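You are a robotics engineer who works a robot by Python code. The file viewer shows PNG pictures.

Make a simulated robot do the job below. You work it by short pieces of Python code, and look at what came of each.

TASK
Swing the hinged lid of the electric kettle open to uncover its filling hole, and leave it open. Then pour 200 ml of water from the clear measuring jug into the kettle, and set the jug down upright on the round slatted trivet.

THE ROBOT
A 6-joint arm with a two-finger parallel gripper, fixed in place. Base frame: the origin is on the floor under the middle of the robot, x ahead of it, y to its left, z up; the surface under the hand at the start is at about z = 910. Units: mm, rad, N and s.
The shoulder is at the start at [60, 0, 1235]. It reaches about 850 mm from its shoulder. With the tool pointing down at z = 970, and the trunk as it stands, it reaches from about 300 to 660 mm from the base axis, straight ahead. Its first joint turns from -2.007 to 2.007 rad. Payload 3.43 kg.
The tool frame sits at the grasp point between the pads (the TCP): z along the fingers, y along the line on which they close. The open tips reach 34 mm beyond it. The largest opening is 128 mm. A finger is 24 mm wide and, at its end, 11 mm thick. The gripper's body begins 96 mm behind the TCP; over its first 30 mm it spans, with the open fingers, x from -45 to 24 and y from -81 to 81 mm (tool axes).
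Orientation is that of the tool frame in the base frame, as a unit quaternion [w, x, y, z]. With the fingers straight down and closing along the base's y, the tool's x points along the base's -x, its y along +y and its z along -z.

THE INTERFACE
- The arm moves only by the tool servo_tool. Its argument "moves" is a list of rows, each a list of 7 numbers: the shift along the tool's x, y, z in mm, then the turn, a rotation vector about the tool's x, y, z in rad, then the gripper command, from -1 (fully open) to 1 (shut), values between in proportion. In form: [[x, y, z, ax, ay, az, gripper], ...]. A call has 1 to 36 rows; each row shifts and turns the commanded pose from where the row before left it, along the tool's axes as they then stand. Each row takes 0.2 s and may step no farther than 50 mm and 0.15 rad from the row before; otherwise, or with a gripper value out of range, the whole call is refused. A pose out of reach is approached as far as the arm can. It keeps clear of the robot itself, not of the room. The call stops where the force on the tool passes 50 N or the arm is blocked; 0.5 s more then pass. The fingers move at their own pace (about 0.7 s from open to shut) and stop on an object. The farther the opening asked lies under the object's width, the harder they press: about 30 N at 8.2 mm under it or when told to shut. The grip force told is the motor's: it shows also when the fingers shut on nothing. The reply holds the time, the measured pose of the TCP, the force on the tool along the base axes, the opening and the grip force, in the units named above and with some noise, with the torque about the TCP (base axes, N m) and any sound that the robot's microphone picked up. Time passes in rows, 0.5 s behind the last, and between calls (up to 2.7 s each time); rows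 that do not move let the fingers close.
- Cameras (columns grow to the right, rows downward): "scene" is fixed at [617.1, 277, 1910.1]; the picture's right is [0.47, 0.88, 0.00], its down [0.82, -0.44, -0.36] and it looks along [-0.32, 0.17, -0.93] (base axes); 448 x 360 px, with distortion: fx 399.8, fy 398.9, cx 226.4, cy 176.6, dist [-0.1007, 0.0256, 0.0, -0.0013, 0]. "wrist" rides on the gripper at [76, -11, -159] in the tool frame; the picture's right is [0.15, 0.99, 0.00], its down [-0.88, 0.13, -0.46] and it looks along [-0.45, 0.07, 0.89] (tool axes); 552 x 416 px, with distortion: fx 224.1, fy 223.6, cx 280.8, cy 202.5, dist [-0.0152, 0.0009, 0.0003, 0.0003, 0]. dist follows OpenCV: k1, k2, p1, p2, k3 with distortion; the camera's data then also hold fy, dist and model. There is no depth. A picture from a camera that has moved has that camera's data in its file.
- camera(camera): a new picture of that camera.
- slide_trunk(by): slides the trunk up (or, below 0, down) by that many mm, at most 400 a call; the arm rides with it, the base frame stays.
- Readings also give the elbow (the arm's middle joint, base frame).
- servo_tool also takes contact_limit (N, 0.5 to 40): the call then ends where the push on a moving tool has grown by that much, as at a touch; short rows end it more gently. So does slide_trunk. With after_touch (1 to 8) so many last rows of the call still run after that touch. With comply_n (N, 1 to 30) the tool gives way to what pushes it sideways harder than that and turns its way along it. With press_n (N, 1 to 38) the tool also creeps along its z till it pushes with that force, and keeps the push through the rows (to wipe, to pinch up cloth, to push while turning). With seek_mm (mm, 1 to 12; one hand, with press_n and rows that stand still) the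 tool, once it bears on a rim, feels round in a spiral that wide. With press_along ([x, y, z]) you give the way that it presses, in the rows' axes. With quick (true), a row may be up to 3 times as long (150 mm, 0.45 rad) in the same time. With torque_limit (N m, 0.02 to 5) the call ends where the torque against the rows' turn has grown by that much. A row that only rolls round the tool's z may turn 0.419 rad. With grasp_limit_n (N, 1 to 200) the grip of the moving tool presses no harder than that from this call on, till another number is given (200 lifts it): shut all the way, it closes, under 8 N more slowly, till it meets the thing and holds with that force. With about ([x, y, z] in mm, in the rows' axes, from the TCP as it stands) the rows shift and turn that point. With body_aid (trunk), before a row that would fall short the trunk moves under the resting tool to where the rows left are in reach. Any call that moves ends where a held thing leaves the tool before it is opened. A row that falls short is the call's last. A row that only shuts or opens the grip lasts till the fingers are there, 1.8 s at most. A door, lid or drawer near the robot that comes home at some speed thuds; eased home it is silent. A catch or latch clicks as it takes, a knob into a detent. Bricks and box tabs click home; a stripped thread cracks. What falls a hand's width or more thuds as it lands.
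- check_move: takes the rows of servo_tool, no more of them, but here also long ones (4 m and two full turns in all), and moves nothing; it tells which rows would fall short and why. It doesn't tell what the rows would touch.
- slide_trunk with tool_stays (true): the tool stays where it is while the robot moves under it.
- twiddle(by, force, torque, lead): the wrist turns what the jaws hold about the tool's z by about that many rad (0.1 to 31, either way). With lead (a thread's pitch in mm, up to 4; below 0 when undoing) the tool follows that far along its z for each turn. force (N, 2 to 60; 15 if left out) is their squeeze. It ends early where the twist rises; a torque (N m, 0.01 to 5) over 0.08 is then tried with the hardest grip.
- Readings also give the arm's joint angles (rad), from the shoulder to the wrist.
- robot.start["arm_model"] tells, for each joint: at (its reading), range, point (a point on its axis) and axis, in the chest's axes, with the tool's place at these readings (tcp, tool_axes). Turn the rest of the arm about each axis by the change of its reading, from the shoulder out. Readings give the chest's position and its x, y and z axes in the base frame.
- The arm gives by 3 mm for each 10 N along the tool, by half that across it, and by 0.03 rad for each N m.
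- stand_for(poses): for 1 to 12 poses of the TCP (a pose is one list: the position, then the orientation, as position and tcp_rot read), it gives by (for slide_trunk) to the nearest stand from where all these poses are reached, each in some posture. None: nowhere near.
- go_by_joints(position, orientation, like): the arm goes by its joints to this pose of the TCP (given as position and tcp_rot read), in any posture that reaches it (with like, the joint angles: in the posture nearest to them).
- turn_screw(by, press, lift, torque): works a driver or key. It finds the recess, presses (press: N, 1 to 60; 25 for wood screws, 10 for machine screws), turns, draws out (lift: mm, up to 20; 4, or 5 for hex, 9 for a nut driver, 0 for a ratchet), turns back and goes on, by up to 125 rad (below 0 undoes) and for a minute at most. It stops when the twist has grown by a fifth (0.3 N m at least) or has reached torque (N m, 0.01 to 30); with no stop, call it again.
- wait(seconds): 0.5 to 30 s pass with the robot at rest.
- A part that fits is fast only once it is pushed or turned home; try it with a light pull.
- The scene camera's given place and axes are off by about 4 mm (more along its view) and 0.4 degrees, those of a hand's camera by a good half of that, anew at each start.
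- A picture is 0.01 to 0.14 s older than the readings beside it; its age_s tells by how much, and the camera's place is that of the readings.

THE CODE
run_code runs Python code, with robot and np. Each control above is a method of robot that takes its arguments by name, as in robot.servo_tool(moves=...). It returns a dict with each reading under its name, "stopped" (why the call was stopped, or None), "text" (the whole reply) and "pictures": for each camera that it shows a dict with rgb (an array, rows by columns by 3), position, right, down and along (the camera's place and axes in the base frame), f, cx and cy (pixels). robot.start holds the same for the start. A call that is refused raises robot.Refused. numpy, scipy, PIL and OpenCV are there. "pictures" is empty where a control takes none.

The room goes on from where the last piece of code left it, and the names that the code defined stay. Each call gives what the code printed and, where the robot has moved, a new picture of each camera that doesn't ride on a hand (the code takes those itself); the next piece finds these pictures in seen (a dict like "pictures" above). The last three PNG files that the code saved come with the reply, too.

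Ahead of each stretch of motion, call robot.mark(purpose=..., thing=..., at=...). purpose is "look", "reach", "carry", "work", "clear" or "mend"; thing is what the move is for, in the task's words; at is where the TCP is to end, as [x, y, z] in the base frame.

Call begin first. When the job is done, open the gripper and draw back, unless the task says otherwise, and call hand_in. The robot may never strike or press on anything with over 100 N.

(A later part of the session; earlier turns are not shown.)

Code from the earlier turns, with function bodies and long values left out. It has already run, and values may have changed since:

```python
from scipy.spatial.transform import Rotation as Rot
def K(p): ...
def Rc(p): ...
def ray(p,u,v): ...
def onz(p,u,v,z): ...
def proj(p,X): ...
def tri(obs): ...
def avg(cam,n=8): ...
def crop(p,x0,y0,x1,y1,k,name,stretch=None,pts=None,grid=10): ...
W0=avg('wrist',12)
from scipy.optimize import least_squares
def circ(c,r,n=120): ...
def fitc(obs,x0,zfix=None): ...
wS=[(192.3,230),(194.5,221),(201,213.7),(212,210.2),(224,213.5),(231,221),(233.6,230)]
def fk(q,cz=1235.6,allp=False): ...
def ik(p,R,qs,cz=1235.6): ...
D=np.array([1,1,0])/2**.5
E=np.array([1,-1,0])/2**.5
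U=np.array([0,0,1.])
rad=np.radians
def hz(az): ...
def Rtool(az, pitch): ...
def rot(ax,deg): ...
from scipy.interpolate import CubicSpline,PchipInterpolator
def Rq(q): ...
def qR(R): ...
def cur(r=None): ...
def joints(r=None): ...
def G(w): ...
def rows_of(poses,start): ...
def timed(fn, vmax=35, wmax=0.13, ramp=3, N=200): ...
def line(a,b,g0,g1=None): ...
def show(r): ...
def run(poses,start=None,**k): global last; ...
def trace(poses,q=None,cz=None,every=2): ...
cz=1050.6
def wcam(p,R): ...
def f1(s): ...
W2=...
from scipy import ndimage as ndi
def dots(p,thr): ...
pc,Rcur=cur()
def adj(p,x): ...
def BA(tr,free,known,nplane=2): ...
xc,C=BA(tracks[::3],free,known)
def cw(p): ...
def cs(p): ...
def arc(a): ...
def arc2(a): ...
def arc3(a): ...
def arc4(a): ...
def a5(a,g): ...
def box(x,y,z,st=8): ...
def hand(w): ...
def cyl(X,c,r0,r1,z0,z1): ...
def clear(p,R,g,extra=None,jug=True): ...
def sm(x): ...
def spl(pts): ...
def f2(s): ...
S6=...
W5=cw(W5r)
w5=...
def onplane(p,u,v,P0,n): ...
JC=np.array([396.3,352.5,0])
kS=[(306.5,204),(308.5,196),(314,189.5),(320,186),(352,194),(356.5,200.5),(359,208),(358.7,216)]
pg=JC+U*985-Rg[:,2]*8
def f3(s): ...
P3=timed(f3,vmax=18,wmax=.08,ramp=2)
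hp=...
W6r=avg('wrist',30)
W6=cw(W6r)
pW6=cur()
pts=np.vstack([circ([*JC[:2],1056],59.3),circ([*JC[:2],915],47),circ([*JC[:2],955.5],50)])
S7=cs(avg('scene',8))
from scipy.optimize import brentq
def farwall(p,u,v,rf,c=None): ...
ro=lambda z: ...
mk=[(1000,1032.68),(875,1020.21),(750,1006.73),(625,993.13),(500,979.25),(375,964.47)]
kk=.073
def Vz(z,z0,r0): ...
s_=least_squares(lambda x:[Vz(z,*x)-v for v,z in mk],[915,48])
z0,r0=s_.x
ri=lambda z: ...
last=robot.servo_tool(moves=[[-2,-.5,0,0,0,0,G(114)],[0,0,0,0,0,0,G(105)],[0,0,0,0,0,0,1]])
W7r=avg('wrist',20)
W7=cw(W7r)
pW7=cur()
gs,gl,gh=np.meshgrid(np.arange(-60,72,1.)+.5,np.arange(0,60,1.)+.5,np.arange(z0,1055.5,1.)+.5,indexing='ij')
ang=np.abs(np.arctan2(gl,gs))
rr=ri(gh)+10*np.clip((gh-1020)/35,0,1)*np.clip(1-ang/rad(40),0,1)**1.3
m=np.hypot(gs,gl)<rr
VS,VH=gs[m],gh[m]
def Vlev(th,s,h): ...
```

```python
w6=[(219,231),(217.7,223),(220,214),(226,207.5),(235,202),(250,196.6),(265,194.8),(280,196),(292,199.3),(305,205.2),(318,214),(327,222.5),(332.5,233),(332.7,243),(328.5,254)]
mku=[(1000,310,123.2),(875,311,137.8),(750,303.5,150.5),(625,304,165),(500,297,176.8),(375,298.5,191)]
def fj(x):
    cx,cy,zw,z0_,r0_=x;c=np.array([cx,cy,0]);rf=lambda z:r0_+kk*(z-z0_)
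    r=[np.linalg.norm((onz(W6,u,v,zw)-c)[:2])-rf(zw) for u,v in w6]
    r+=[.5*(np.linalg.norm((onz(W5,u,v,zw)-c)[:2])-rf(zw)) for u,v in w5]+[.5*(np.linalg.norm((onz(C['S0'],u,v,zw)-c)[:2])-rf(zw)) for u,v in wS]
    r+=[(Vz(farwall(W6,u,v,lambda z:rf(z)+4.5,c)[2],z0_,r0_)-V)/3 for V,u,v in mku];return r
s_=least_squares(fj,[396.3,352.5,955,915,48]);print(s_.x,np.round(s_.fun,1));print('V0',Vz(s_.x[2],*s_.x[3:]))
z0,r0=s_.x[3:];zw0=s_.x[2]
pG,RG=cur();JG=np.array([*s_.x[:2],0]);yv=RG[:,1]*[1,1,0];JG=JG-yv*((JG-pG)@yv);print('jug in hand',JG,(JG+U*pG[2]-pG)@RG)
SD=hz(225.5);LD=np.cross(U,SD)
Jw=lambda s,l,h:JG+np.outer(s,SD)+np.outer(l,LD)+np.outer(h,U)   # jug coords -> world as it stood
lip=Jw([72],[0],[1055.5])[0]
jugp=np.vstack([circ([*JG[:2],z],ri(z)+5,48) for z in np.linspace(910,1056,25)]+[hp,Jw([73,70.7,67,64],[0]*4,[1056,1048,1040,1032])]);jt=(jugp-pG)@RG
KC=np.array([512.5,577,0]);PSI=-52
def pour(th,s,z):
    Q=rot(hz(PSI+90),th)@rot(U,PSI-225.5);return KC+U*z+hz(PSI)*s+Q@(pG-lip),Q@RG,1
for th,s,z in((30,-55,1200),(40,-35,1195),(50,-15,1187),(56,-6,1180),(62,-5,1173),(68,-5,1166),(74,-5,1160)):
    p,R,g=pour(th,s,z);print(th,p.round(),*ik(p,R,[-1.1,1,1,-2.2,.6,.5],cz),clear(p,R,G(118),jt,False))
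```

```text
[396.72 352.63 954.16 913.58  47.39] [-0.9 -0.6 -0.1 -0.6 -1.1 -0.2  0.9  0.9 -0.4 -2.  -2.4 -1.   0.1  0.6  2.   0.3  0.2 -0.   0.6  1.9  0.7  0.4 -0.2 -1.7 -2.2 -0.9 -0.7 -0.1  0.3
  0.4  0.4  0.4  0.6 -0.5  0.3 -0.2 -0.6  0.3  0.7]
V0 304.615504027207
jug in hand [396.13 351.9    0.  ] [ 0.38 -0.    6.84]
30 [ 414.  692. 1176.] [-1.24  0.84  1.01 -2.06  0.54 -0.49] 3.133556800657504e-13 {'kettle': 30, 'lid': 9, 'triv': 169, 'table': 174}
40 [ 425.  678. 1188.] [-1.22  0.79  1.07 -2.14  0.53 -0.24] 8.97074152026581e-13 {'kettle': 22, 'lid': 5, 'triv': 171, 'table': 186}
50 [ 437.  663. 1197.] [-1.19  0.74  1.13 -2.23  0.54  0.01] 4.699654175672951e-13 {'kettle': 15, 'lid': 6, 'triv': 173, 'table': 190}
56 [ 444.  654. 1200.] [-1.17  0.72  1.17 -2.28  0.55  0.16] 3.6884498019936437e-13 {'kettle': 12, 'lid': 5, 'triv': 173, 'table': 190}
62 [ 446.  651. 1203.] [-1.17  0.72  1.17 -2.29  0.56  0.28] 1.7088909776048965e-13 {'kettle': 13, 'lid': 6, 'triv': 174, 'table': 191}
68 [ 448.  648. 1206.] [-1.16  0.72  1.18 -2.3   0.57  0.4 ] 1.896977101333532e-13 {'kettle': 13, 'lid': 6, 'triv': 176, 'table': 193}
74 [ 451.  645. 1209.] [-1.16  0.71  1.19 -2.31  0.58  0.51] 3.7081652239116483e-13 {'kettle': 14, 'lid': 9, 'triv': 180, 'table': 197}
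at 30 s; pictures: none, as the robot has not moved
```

```python
print('kettle spout',onz(S6,339.3,174.5,1123)-KC)
PSI=-47
fs=PchipInterpolator([0,15,30,40,50,56,62,68,80],[-120,-88,-55,-34,-15,-8,-5,-5,-5]);fz=PchipInterpolator([0,15,30,40,50,56,62,68,80],[1215,1212,1206,1200,1191,1184,1177,1170,1157])
def pour(th):
    Q=rot(hz(PSI+90),th)@rot(U,PSI-225.5);return KC+U*float(fz(th))+hz(PSI)*float(fs(th))-hz(PSI+90)*6+Q@(pG-lip),Q@RG,1
for th in(20,30,40,50,56,62,68,74,78):
    p,R,g=pour(th);print(th,p.round(),*ik(p,R,[-1.1,1,1,-2.2,.6,.5],cz),clear(p,R,G(118),jt,False))
pa,Ra=cur()
sp,tt=spl([pa,pa+[0,1,22],pa+[-5,12,62],[358,460,1135],[352,580,1178],[385,642,1191],pour(46)[0]]);print(tt)
ftilt=PchipInterpolator([0,tt[3],tt[4],tt[5],1],[0,0,7,24,46]);fyaw=PchipInterpolator([0,tt[1],tt[2],tt[3],tt[4],tt[5],1],[0,0,.06,.48,.88,.98,1])
def f4(s):
    az=225.5+(PSI+360-225.5)*float(fyaw(s));return sp(s),rot(hz(az+90),float(ftilt(s)))@rot(U,az-225.5)@RG,1
P4=timed(f4,vmax=20,wmax=.085,ramp=4);trace(P4,every=3)
for i,x in enumerate(P4):print(i,x[0].round(),clear(x[0],x[1],G(118),jt,False))
print(robot.check_move(moves=rows_of(P4,cur()))['text'])
```

```text
kettle spout [ -56.53   55.17 1123.  ]
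20 [ 389.  691. 1170.] [-1.25  0.76  1.15 -2.22  0.5  -0.5 ] 3.169960660485191e-13 {'kettle': 42, 'lid': 21, 'triv': 175, 'table': 170}
30 [ 400.  679. 1182.] [-1.22  0.72  1.19 -2.3   0.49 -0.25] 1.6392610604823615e-13 {'kettle': 33, 'lid': 16, 'triv': 175, 'table': 180}
40 [ 412.  666. 1193.] [-1.19  0.68  1.24 -2.39  0.49 -0.01] 2.1267235731786837e-13 {'kettle': 25, 'lid': 12, 'triv': 176, 'table': 191}
50 [ 425.  652. 1201.] [-1.16  0.65  1.28 -2.47  0.5   0.24] 3.144007299456747e-13 {'kettle': 19, 'lid': 10, 'triv': 177, 'table': 194}
56 [ 431.  645. 1204.] [-1.15  0.64  1.3  -2.5   0.51  0.38] 4.945768858836713e-13 {'kettle': 17, 'lid': 10, 'triv': 177, 'table': 194}
62 [ 435.  641. 1207.] [-1.14  0.63  1.31 -2.52  0.52  0.5 ] 2.591870516948795e-13 {'kettle': 17, 'lid': 10, 'triv': 178, 'table': 195}
68 [ 438.  638. 1210.] [-1.14  0.63  1.31 -2.53  0.53  0.61] 3.52575964230207e-13 {'kettle': 18, 'lid': 12, 'triv': 180, 'table': 197}
74 [ 441.  635. 1213.] [-1.13  0.63  1.32 -2.53  0.54  0.72] 5.282553491577954e-13 {'kettle': 18, 'lid': 14, 'triv': 183, 'table': 200}
78 [ 443.  632. 1214.] [-1.13  0.62  1.32 -2.54  0.54  0.8 ] 2.856562466632824e-13 {'kettle': 18, 'lid': 15, 'triv': 186, 'table': 203}
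[0.   0.05 0.15 0.45 0.74 0.91 1.  ]
0 [391. 356. 990.] [-1.31  1.05  1.21 -1.25  1.85 -0.82] 0.0 dq 0.01 wrist [ 196.  513. 1004.]
3 [ 389.  361. 1030.] [-1.32  0.95  1.25 -1.28  1.85 -0.89] 0.0 dq 0.05 wrist [ 189.  512. 1044.]
6 [ 378.  388. 1080.] [-1.39  0.78  1.4  -1.38  1.75 -0.94] 0.0 dq 0.06 wrist [ 151.  494. 1094.]
9 [ 368.  423. 1112.] [-1.44  0.63  1.55 -1.5   1.58 -0.96] 0.0 dq 0.06 wrist [ 121.  468. 1126.]
12 [ 357.  463. 1137.] [-1.47  0.52  1.65 -1.62  1.39 -0.97] 0.0 dq 0.07 wrist [ 107.  445. 1151.]
15 [ 350.  506. 1156.] [-1.45  0.43  1.72 -1.78  1.17 -0.94] 0.0 dq 0.08 wrist [ 112.  426. 1170.]
18 [ 348.  554. 1172.] [-1.39  0.4   1.72 -1.98  0.91 -0.82] 0.0 dq 0.09 wrist [ 138.  417. 1184.]
21 [ 361.  610. 1184.] [-1.31  0.48  1.56 -2.17  0.68 -0.62] 0.0 dq 0.09 wrist [ 179.  438. 1193.]
24 [ 389.  644. 1192.] [-1.23  0.58  1.39 -2.31  0.55 -0.3 ] 0.0 dq 0.11 wrist [ 221.  458. 1194.]
27 [ 412.  654. 1196.] [-1.19  0.64  1.3  -2.41  0.51  0.02] 0.0 dq 0.1 wrist [ 247.  464. 1191.]
30 [ 421.  657. 1198.] [-1.17  0.66  1.26 -2.44  0.5   0.15] 0.0 dq 0.02 wrist [ 257.  467. 1190.]
0 [391. 356. 990.] {'kettle': 76, 'lid': 130, 'triv': 23, 'table': 3}
1 [391. 356. 998.] {'kettle': 77, 'lid': 130, 'triv': 32, 'table': 12}
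2 [ 391.  358. 1012.] {'kettle': 77, 'lid': 127, 'triv': 45, 'table': 25}
3 [ 389.  361. 1030.] {'kettle': 75, 'lid': 114, 'triv': 54, 'table': 43}
4 [ 386.  368. 1048.] {'kettle': 71, 'lid': 101, 'triv': 60, 'table': 62}
5 [ 382.  377. 1065.] {'kettle': 67, 'lid': 90, 'triv': 69, 'table': 79}
6 [ 378.  388. 1080.] {'kettle': 61, 'lid': 82, 'triv': 79, 'table': 94}
7 [ 375.  399. 1092.] {'kettle': 55, 'lid': 83, 'triv': 89, 'table': 106}
8 [ 371.  411. 1102.] {'kettle': 52, 'lid': 88, 'triv': 99, 'table': 116}
9 [ 368.  423. 1112.] {'kettle': 52, 'lid': 84, 'triv': 108, 'table': 125}
10 [ 364.  435. 1120.] {'kettle': 56, 'lid': 77, 'triv': 117, 'table': 134}
11 [ 361.  448. 1128.] {'kettle': 62, 'lid': 74, 'triv': 125, 'table': 142}
12 [ 357.  463. 1137.] {'kettle': 68, 'lid': 77, 'triv': 133, 'table': 150}
13 [ 354.  478. 1144.] {'kettle': 63, 'lid': 84, 'triv': 141, 'table': 158}
14 [ 352.  492. 1150.] {'kettle': 58, 'lid': 77, 'triv': 147, 'table': 164}
15 [ 350.  506. 1156.] {'kettle': 54, 'lid': 69, 'triv': 152, 'table': 169}
16 [ 348.  521. 1162.] {'kettle': 51, 'lid': 61, 'triv': 156, 'table': 173}
17 [ 348.  536. 1167.] {'kettle': 49, 'lid': 54, 'triv': 161, 'table': 178}
18 [ 348.  554. 1172.] {'kettle': 47, 'lid': 49, 'triv': 164, 'table': 181}
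19 [ 351.  573. 1176.] {'kettle': 46, 'lid': 44, 'triv': 168, 'table': 185}
20 [ 355.  592. 1180.] {'kettle': 46, 'lid': 42, 'triv': 171, 'table': 187}
21 [ 361.  610. 1184.] {'kettle': 41, 'lid': 39, 'triv': 173, 'table': 189}
22 [ 369.  625. 1187.] {'kettle': 38, 'lid': 35, 'triv': 177, 'table': 189}
23 [ 378.  636. 1189.] {'kettle': 36, 'lid': 30, 'triv': 181, 'table': 190}
24 [ 389.  644. 1192.] {'kettle': 34, 'lid': 27, 'triv': 187, 'table': 191}
25 [ 397.  649. 1194.] {'kettle': 29, 'lid': 25, 'triv': 186, 'table': 192}
26 [ 405.  652. 1195.] {'kettle': 25, 'lid': 20, 'triv': 183, 'table': 193}
27 [ 412.  654. 1196.] {'kettle': 23, 'lid': 15, 'triv': 180, 'table': 195}
28 [ 416.  656. 1197.] {'kettle': 22, 'lid': 13, 'triv': 178, 'table': 195}
29 [ 419.  656. 1198.] {'kettle': 21, 'lid': 11, 'triv': 177, 'table': 194}
30 [ 421.  657. 1198.] {'kettle': 21, 'lid': 11, 'triv': 177, 'table': 194}
every row is in reach
at 30 s; pictures: scene
```

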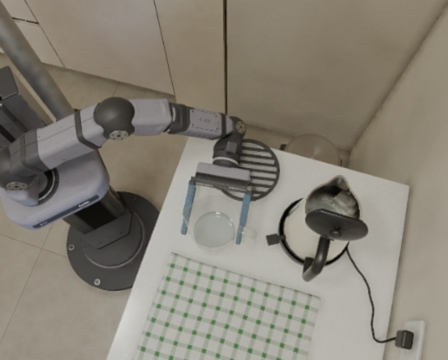

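```python
robot.mark(purpose='carry',thing='clear measuring jug',at=pour(46)[0].round().tolist())
sA=tt[2]
run(timed(lambda s:f4(s*sA),vmax=18,wmax=.085,ramp=2.5))
print(f4(sA)[0],np.degrees(Rot.from_matrix(cur()[1]@f4(sA)[1].T).as_rotvec()))
W8r=avg('wrist',12);W8=cw(W8r);pW8=cur()
def now(X,pose=None):
    p,R=pose or cur();return p+((X-pG)@RG)@R.T
ring=np.vstack([circ([*JG[:2],1055.5],ri(1055.5)+2),circ([*JG[:2],zw0],ri(zw0))])
crop(W8,150,40,430,280,6,'a.png',(30,235),proj(W8,now(ring)),grid=20)
```

```text
time_s: 31.9
position: [385.7, 371.0, 1047.1]
tcp_rot: [0.197, 0.696, -0.212, 0.657]
contact_force: [0.1, 0.0, -4.2]
torque: [-0.01, 0.0, -0.02]
width: 118.3
finger_force: 29.7
joint angles: [-1.346, 0.904, 0.0, 1.274, -1.307, 1.833, -0.913]
elbow: [119.5, 248.1, 1206.7]
joints allow a turn about the tool's z of: [3.84, -2.094]
chest position: [0.9, 0.5, 1050.8]
[ 385.8  368.2 1048.3] [ 0.24  0.05 -0.05]
at 32 s; pictures: scene, a.png
```

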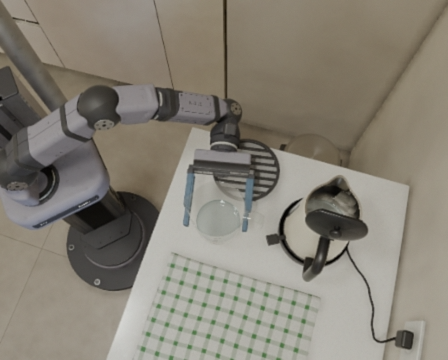

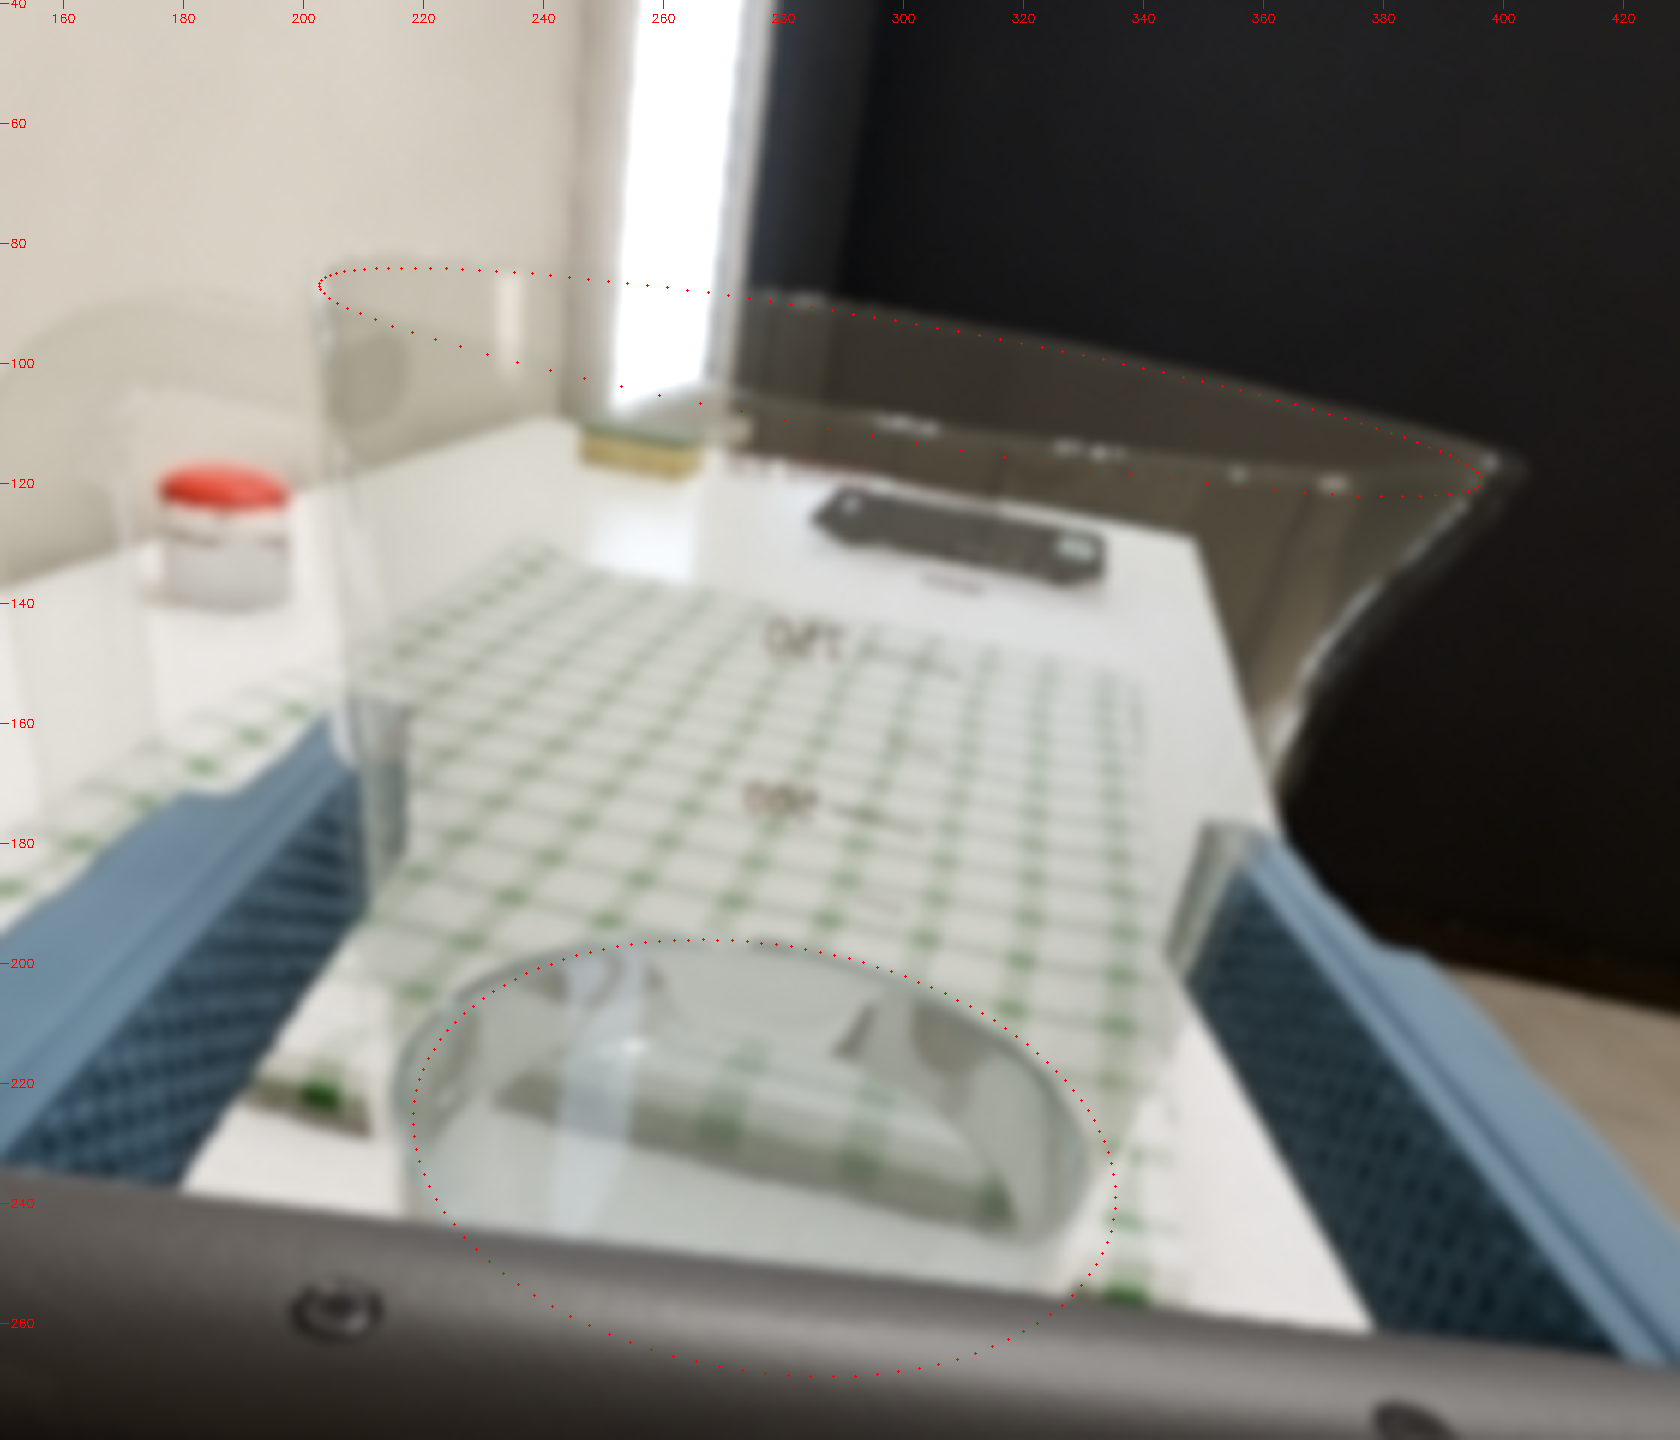

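```python
off=cur()[0]-f4(sA)[0]
def f5(s):
    p,R,g=f4(sA+(1-sA)*s);return p+off*(1-s)+U*1.5*s,R,g
P5=timed(f5,vmax=20,wmax=.085,ramp=4)
run(P5,start=f5(0)[:2])
print(P5[-1][0],np.degrees(Rot.from_matrix(cur()[1]@P5[-1][1].T).as_rotvec()))
wa=robot.wait(seconds=3);print(wa['text'])
wb=robot.wait(seconds=3);print(wb['mean force']);last=wb
W9r=avg('wrist',16);W9=cw(W9r);pW9=cur()
crop(W9,0,0,552,416,3,'a.png',grid=50)
crop(W9,190,50,470,290,6,'b.png',(60,235),grid=10)
S9=cs(avg('scene',8));crop(S9,260,120,390,260,8,'c.png',(0,200))
```

```text
time_s: 38.0
position: [421.0, 656.2, 1199.1]
tcp_rot: [-0.528, 0.696, 0.021, 0.487]
contact_force: [-0.4, -0.3, -3.8]
torque: [-0.09, -0.04, 0.02]
width: 118.3
finger_force: 30.2
joint angles: [-1.173, 0.658, 0.0, 1.269, -2.431, 0.497, 0.14]
elbow: [143.2, 190.4, 1264.0]
joints allow a turn about the tool's z of: [2.793, -3.142]
chest position: [1.0, 0.7, 1050.8]
[ 420.51  656.85 1199.69] [-0.19 -0.14 -0.2 ]
time_s: 41.0
position: [421.2, 656.7, 1198.7]
tcp_rot: [-0.529, 0.695, 0.021, 0.487]
contact_force: [-0.3, -0.5, -4.5]
mean force: [0.12, -0.11, -4.41]
torque: [-0.11, -0.01, 0.01]
width: 118.3
finger_force: 29.9
joint angles: [-1.173, 0.661, 0.0, 1.265, -2.431, 0.497, 0.14]
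elbow: [140.2, 193.2, 1265.3]
trunk travel left (down, up): [-731.0, 259.0]
chest position: [1.0, 0.7, 1050.8]
chest axes: [[1.0, 0.0, -0.0003], [0.0, 1.0, -0.0005], [0.0003, 0.0005, 1.0]]
[-0.2, -0.01, -4.48]
at 44 s; pictures: scene, a.png, b.png, c.png
```

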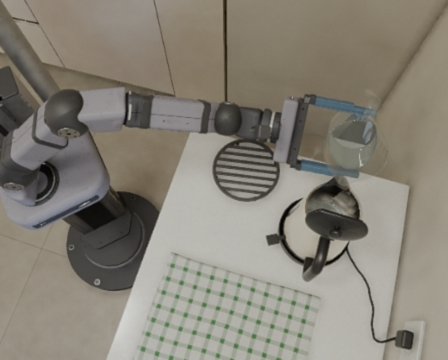

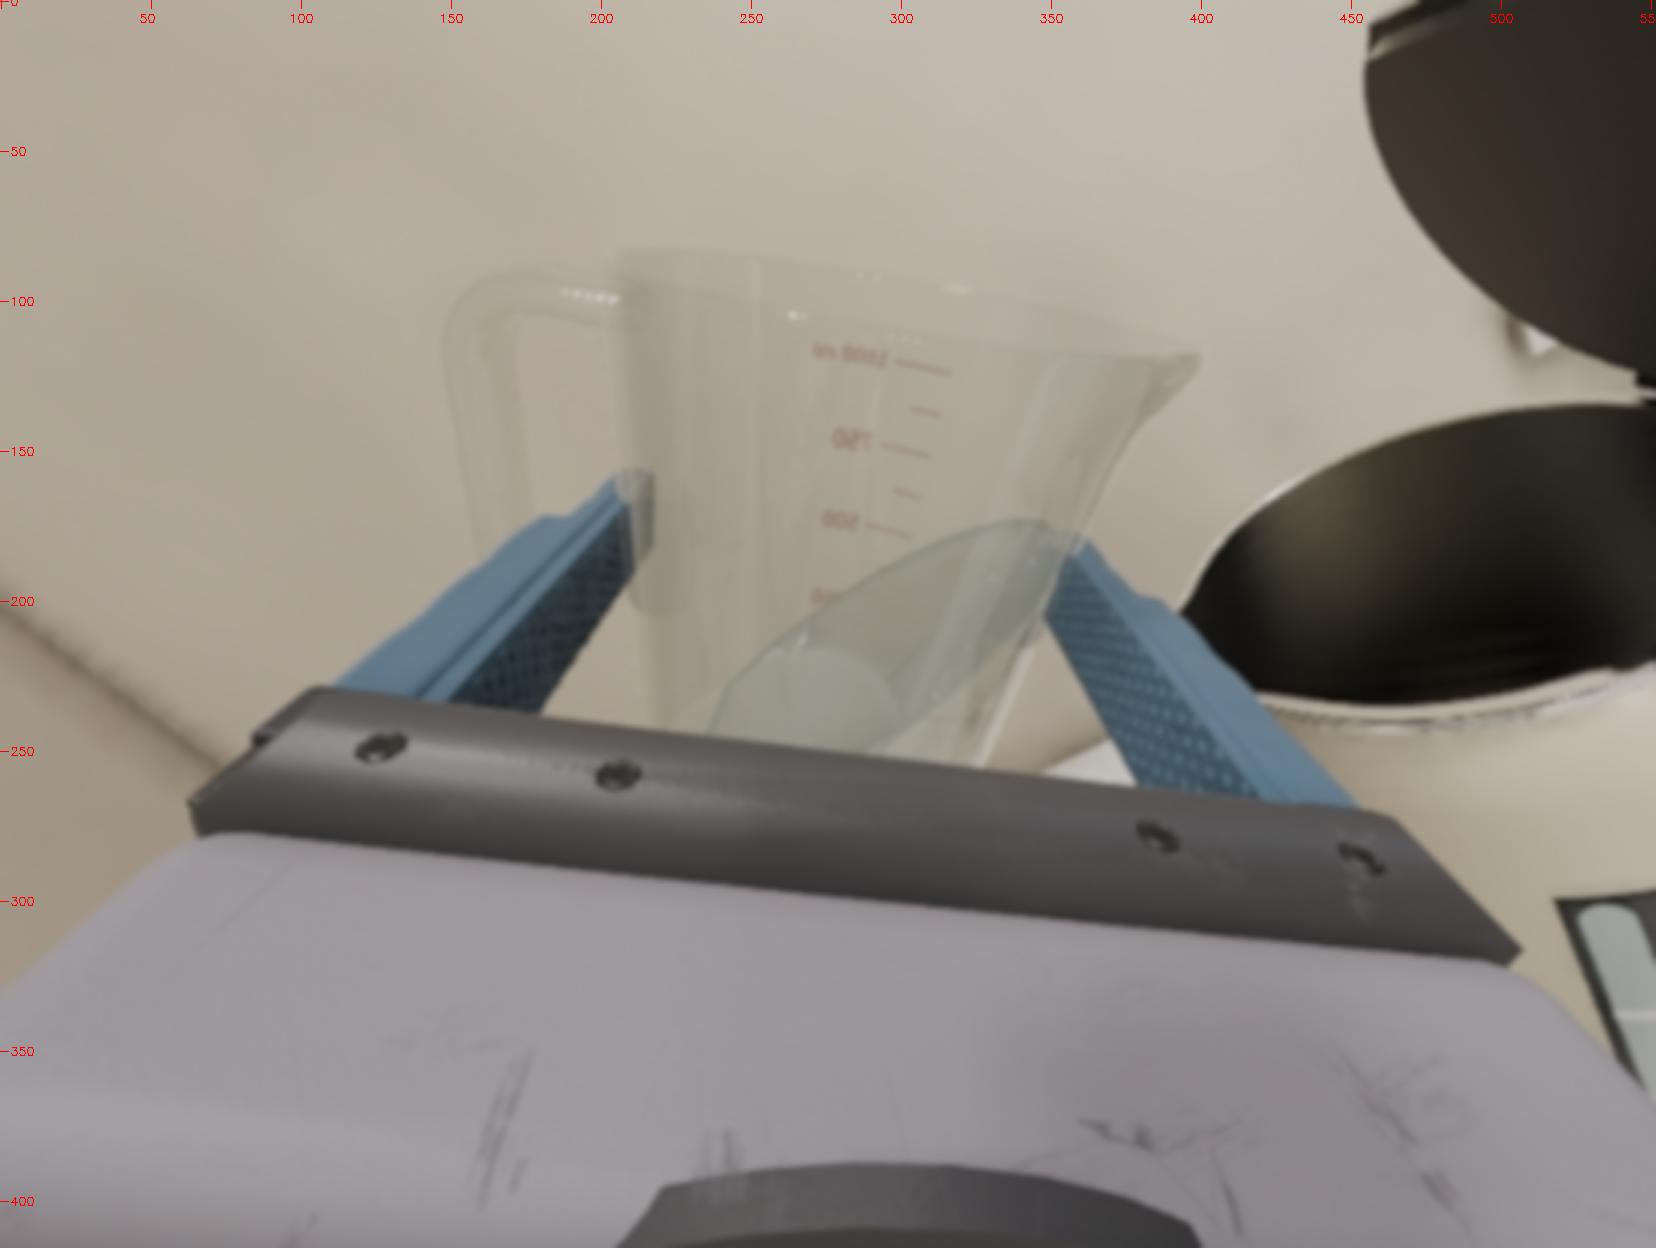

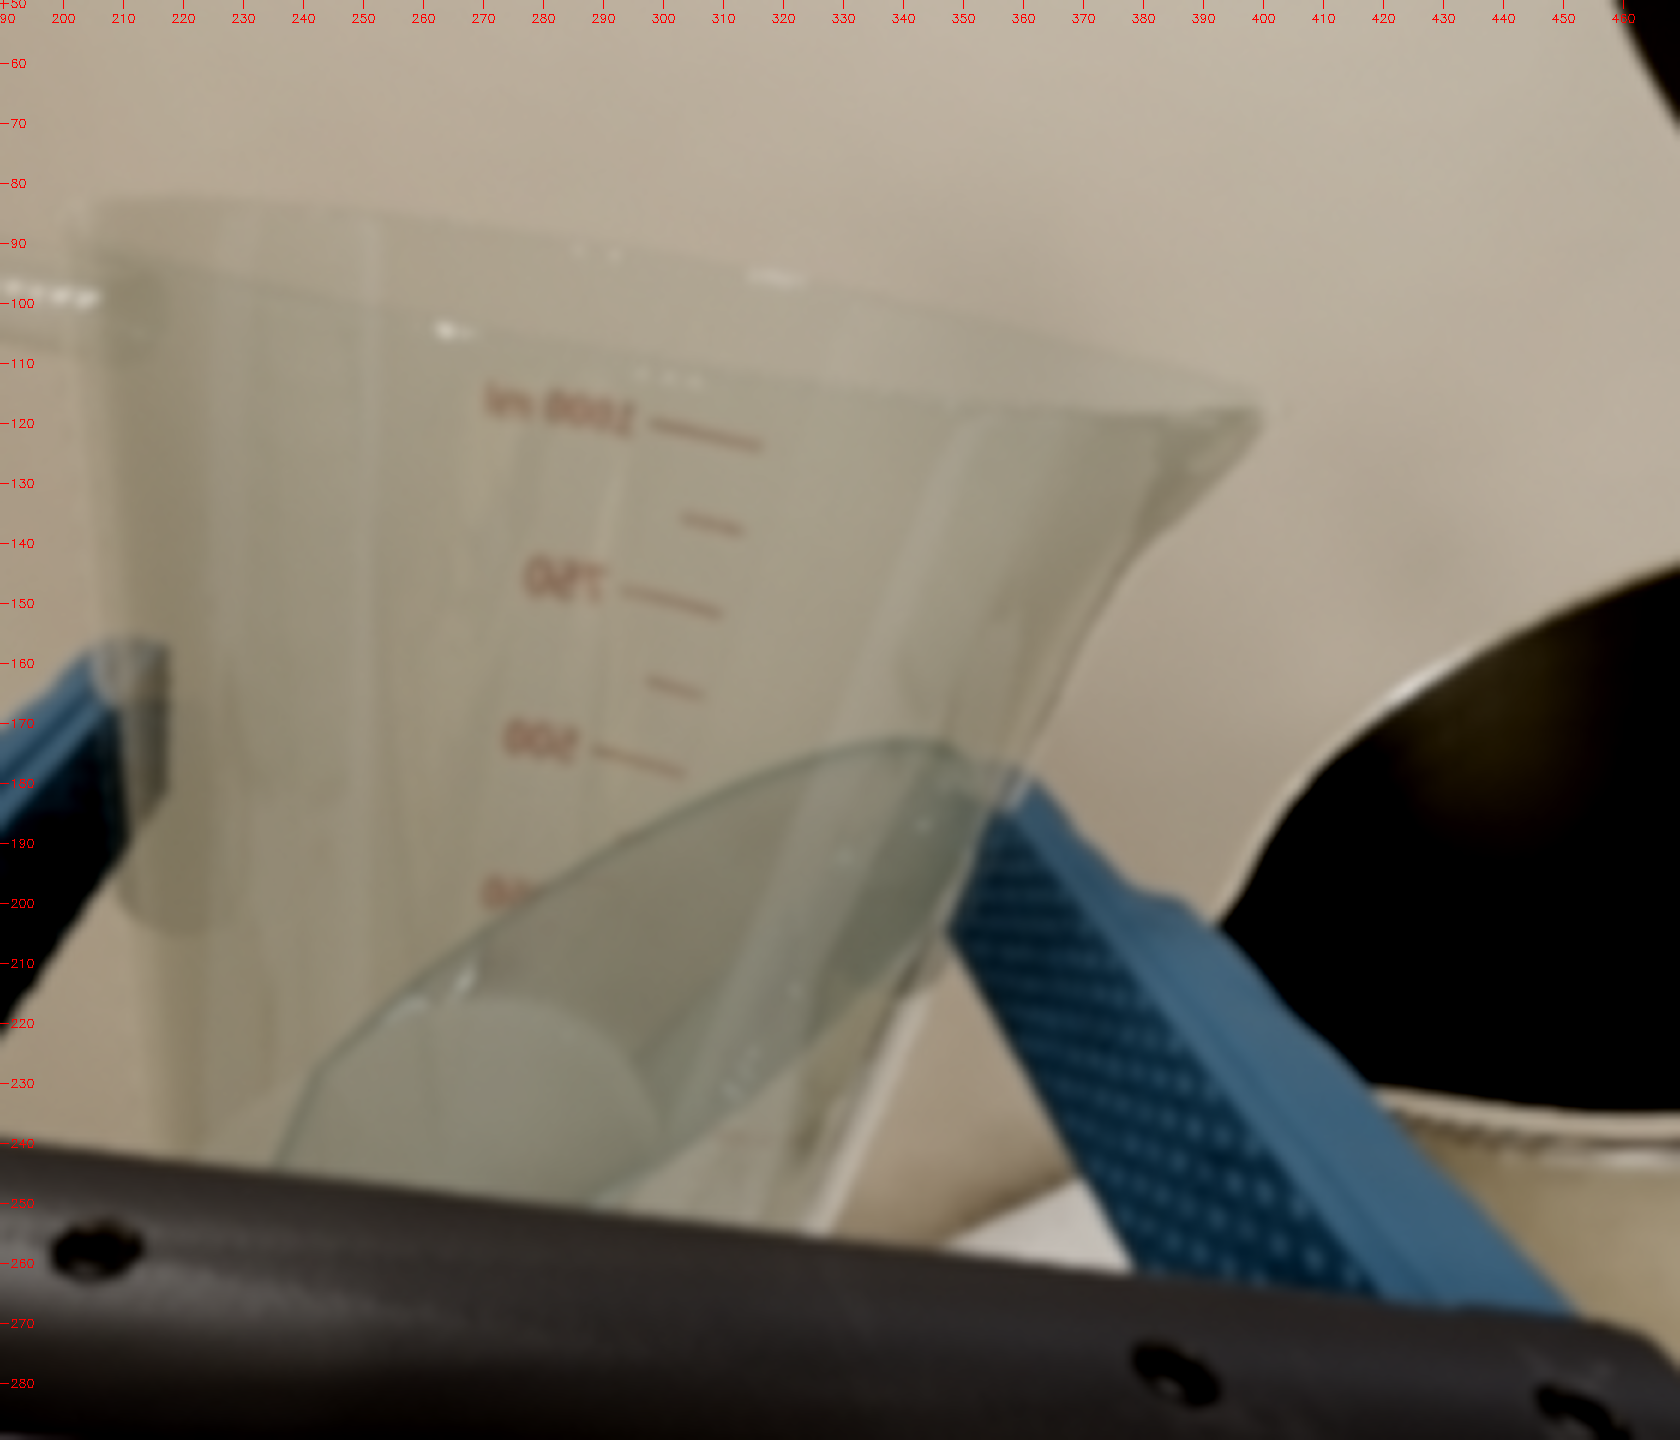

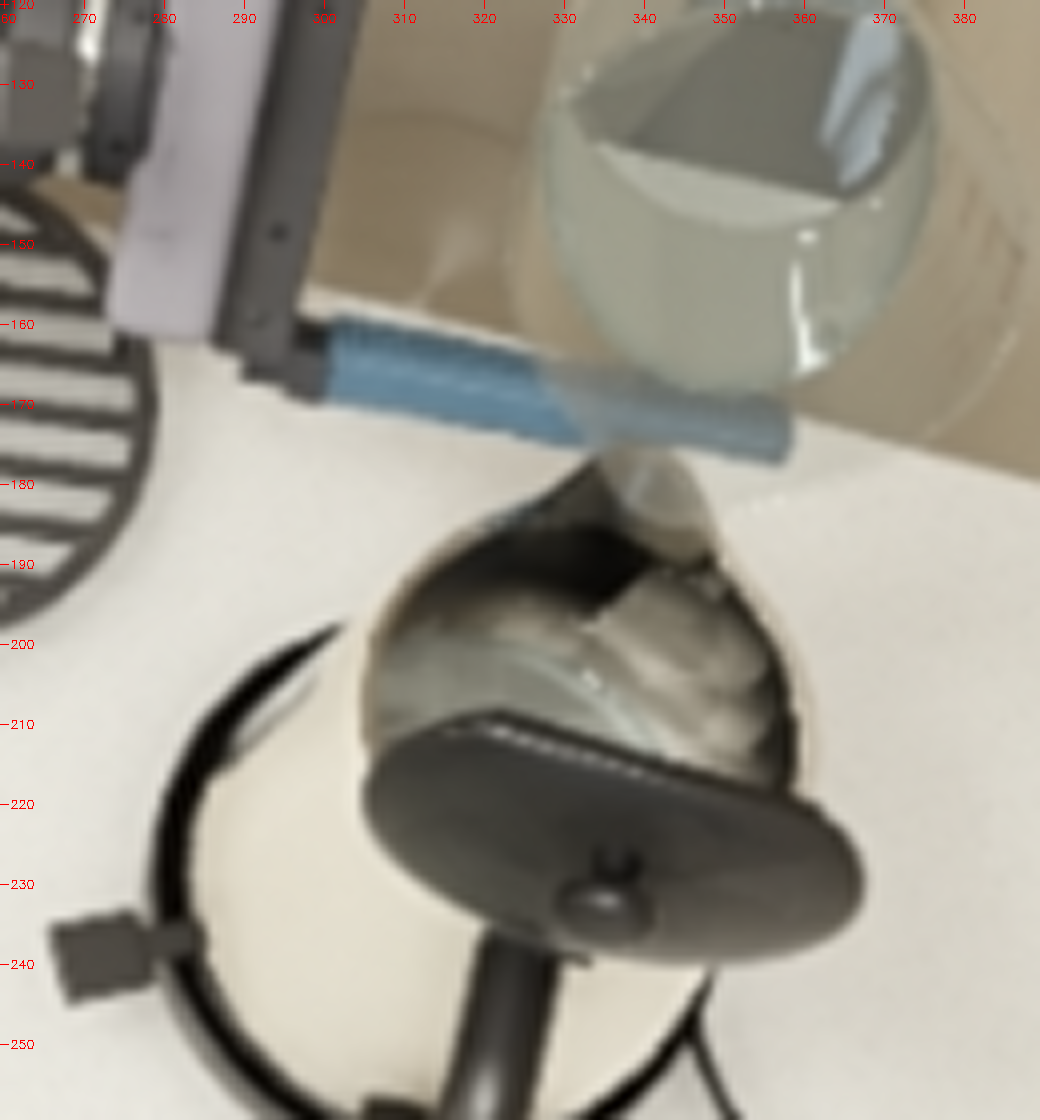

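```python
cmd=P5[-1][:2];F0=-4.445
# wrist camera fixed in the tool frame
allc=[(W0,cur(robot.start)),(W2,(pc,Rcur)),(W6r,pW6),(W7r,pW7),(W8r,pW8),(W9r,pW9)]
Ct=np.mean([R.T@(w['position']-p) for w,(p,R) in allc],0);Cr=np.mean([Rc(w)@R for w,(p,R) in allc],0);print(Ct)
CAM=cw(wcam(pG,RG))      # the camera in the frame in which the jug stood
def upv(w): return Rc(CAM).T@(Rc(w)@U)
class Jug:
    def __init__(s,x):
        s.x=x;s.R=np.c_[SD,LD,U]@Rot.from_rotvec([x[2],x[3],0]).as_matrix();s.o=JG+SD*x[0]+LD*x[1]+U*985
        s.h0,s.r0,s.k=x[4:7];s.H=70.5;s.sp=x[7]
    def r(s,h,a): return s.r0+s.k*(h-s.h0)+s.sp*np.clip((h-(s.H-42))/42,0,1)**1.6*np.clip(1-np.abs(a)/rad(40),0,1)**1.3
    def w(s,P): return s.o+P@s.R.T
    def wall(s,h,a,t=0): r=s.r(h,a)+t;return np.c_[r*np.cos(a),r*np.sin(a),h+0*a]
    def vol(s,up,lev):
        n=s.R.T@up;m=np.hypot(n[0],n[1]);e=np.linspace(s.h0,s.H,1401);h=(e[1:]+e[:-1])/2;r=s.r(h,np.pi)
        d=np.clip((lev-n[2]*h)/max(m,4e-3)/r,-1,1);A=r*r*(np.pi-np.arccos(d)+d*np.sqrt(1-d*d));return A.sum()*(e[1]-e[0])/1000
    def lev(s,up,V): return brentq(lambda l:s.vol(up,l)-V,-120,100)
    def outline(s,up,lev,a=None):
        a=np.linspace(-np.pi,np.pi,361) if a is None else a
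        n=s.R.T@up;lo=np.full(len(a),s.h0-300.);hi=np.full(len(a),s.H+0.)
        for i in range(30):
            m=(lo+hi)/2;b=s.wall(m,a)@n>lev;hi=np.where(b,m,hi);lo=np.where(b,lo,m)
        P=s.wall(m,a);u=P[:,2]<s.h0
        if u.any():
            nn=n[:2]/np.linalg.norm(n[:2]);d=(lev-n[2]*s.h0)/np.linalg.norm(n[:2]);c=np.sqrt(max(0,s.r0**2-d*d));t=np.linspace(-c,c,u.sum())
            P[u]=np.c_[np.outer(t,[-nn[1],nn[0]])+d*nn,np.full(u.sum(),s.h0)]
        return P,u
def edges(w,J,V,sel,rng=4):
    up=upv(w);a=rad(np.array(sel,float));l=J.lev(up,V)
    P,u=J.outline(up,l,a);P2,u2=J.outline(up,l,a+.01);ok=~(u|u2)&(P[:,2]<J.H-1)
    A=proj(CAM,J.w(P[ok]));B=proj(CAM,J.w(P2[ok]));T=B-A;T/=np.linalg.norm(T,axis=1)[:,None];N=np.c_[T[:,1],-T[:,0]]
    cen=proj(CAM,J.w(J.outline(up,l)[0])).mean(0);N*=np.sign(((A-cen)*N).sum(1))[:,None]
    im=w['rgb'][...,0];t=np.arange(-rng,rng+.01,.1);out=[]
    for p,n,tg in zip(A,N,T):
        pr=np.mean([ndi.map_coordinates(im,[p[1]+n[1]*t+tg[1]*k,p[0]+n[0]*t+tg[0]*k],order=3) for k in(-2,-1,0,1,2)],0)
        g=ndi.gaussian_filter1d(pr,4,order=1);out.append(p+n*t[np.argmax(g)])
    return np.array(out)
x0=np.array([-2.5,0,0,0,z0-985+.5,r0+.2,kk,10]);J=Jug(x0)
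e9=edges(W9,J,302,np.arange(20,130,6));print(e9.round(1).tolist())
pts=np.vstack([J.outline(upv(W9),J.lev(upv(W9),302))[0][::3],J.wall(J.H,np.linspace(-np.pi,np.pi,120),1.2)]+[J.wall(J.lev(U,V),rad(np.linspace(60,110,12)),2.5) for V in range(250,1001,125)])
crop(W9,190,70,420,260,7,'a.png',(110,200),proj(CAM,J.w(pts)),grid=10)
crop(W9,225,160,365,260,11,'b.png',(120,190),e9,grid=5)
crop(W7,205,180,345,265,10,'c.png',(130,215),proj(CAM,J.w(J.outline(upv(W7),J.lev(upv(W7),302))[0][::3])),grid=5)
k9=[(393,203),(402,184),(420,166.5),(445,152),(470,143.5),(500,137),(530,134),(420,230),(445,233.5),(470,234.5),(500,231.5),(530,225)]
print('kettle hole',fitc([(S6,kS),(W9,k9)],[511,577,1123,55]))
print('lip now',now(J.w(J.wall(J.H,np.array([0.]),2))))
```

```text
[  76.27  -11.45 -159.14]
[[346.7, 173.2], [342.3, 172.5], [337.2, 172.5], [331.8, 173.2], [326.0, 174.7], [320.2, 176.7], [314.1, 178.9], [308.1, 181.5], [302.0, 184.4], [295.9, 187.5], [290.0, 190.8], [284.2, 194.4], [278.3, 197.7], [273.1, 201.9], [267.7, 205.6], [262.4, 209.3], [257.4, 213.2], [252.6, 217.1], [248.2, 221.2]]
kettle hole (array([ 510.64,  579.17, 1125.57,   54.45]), array([ 0.69,  0.53, -1.2 , -2.54, -3.22, -1.97, -0.47,  0.34,  3.39,  1.38,  1.26,  1.31, -0.46, -1.02, -0.09,  1.34, -0.51, -0.26,  0.26,  1.26]))
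lip now [[ 491.58  590.86 1199.06]]
at 44 s; pictures: a.png, b.png, c.png
```

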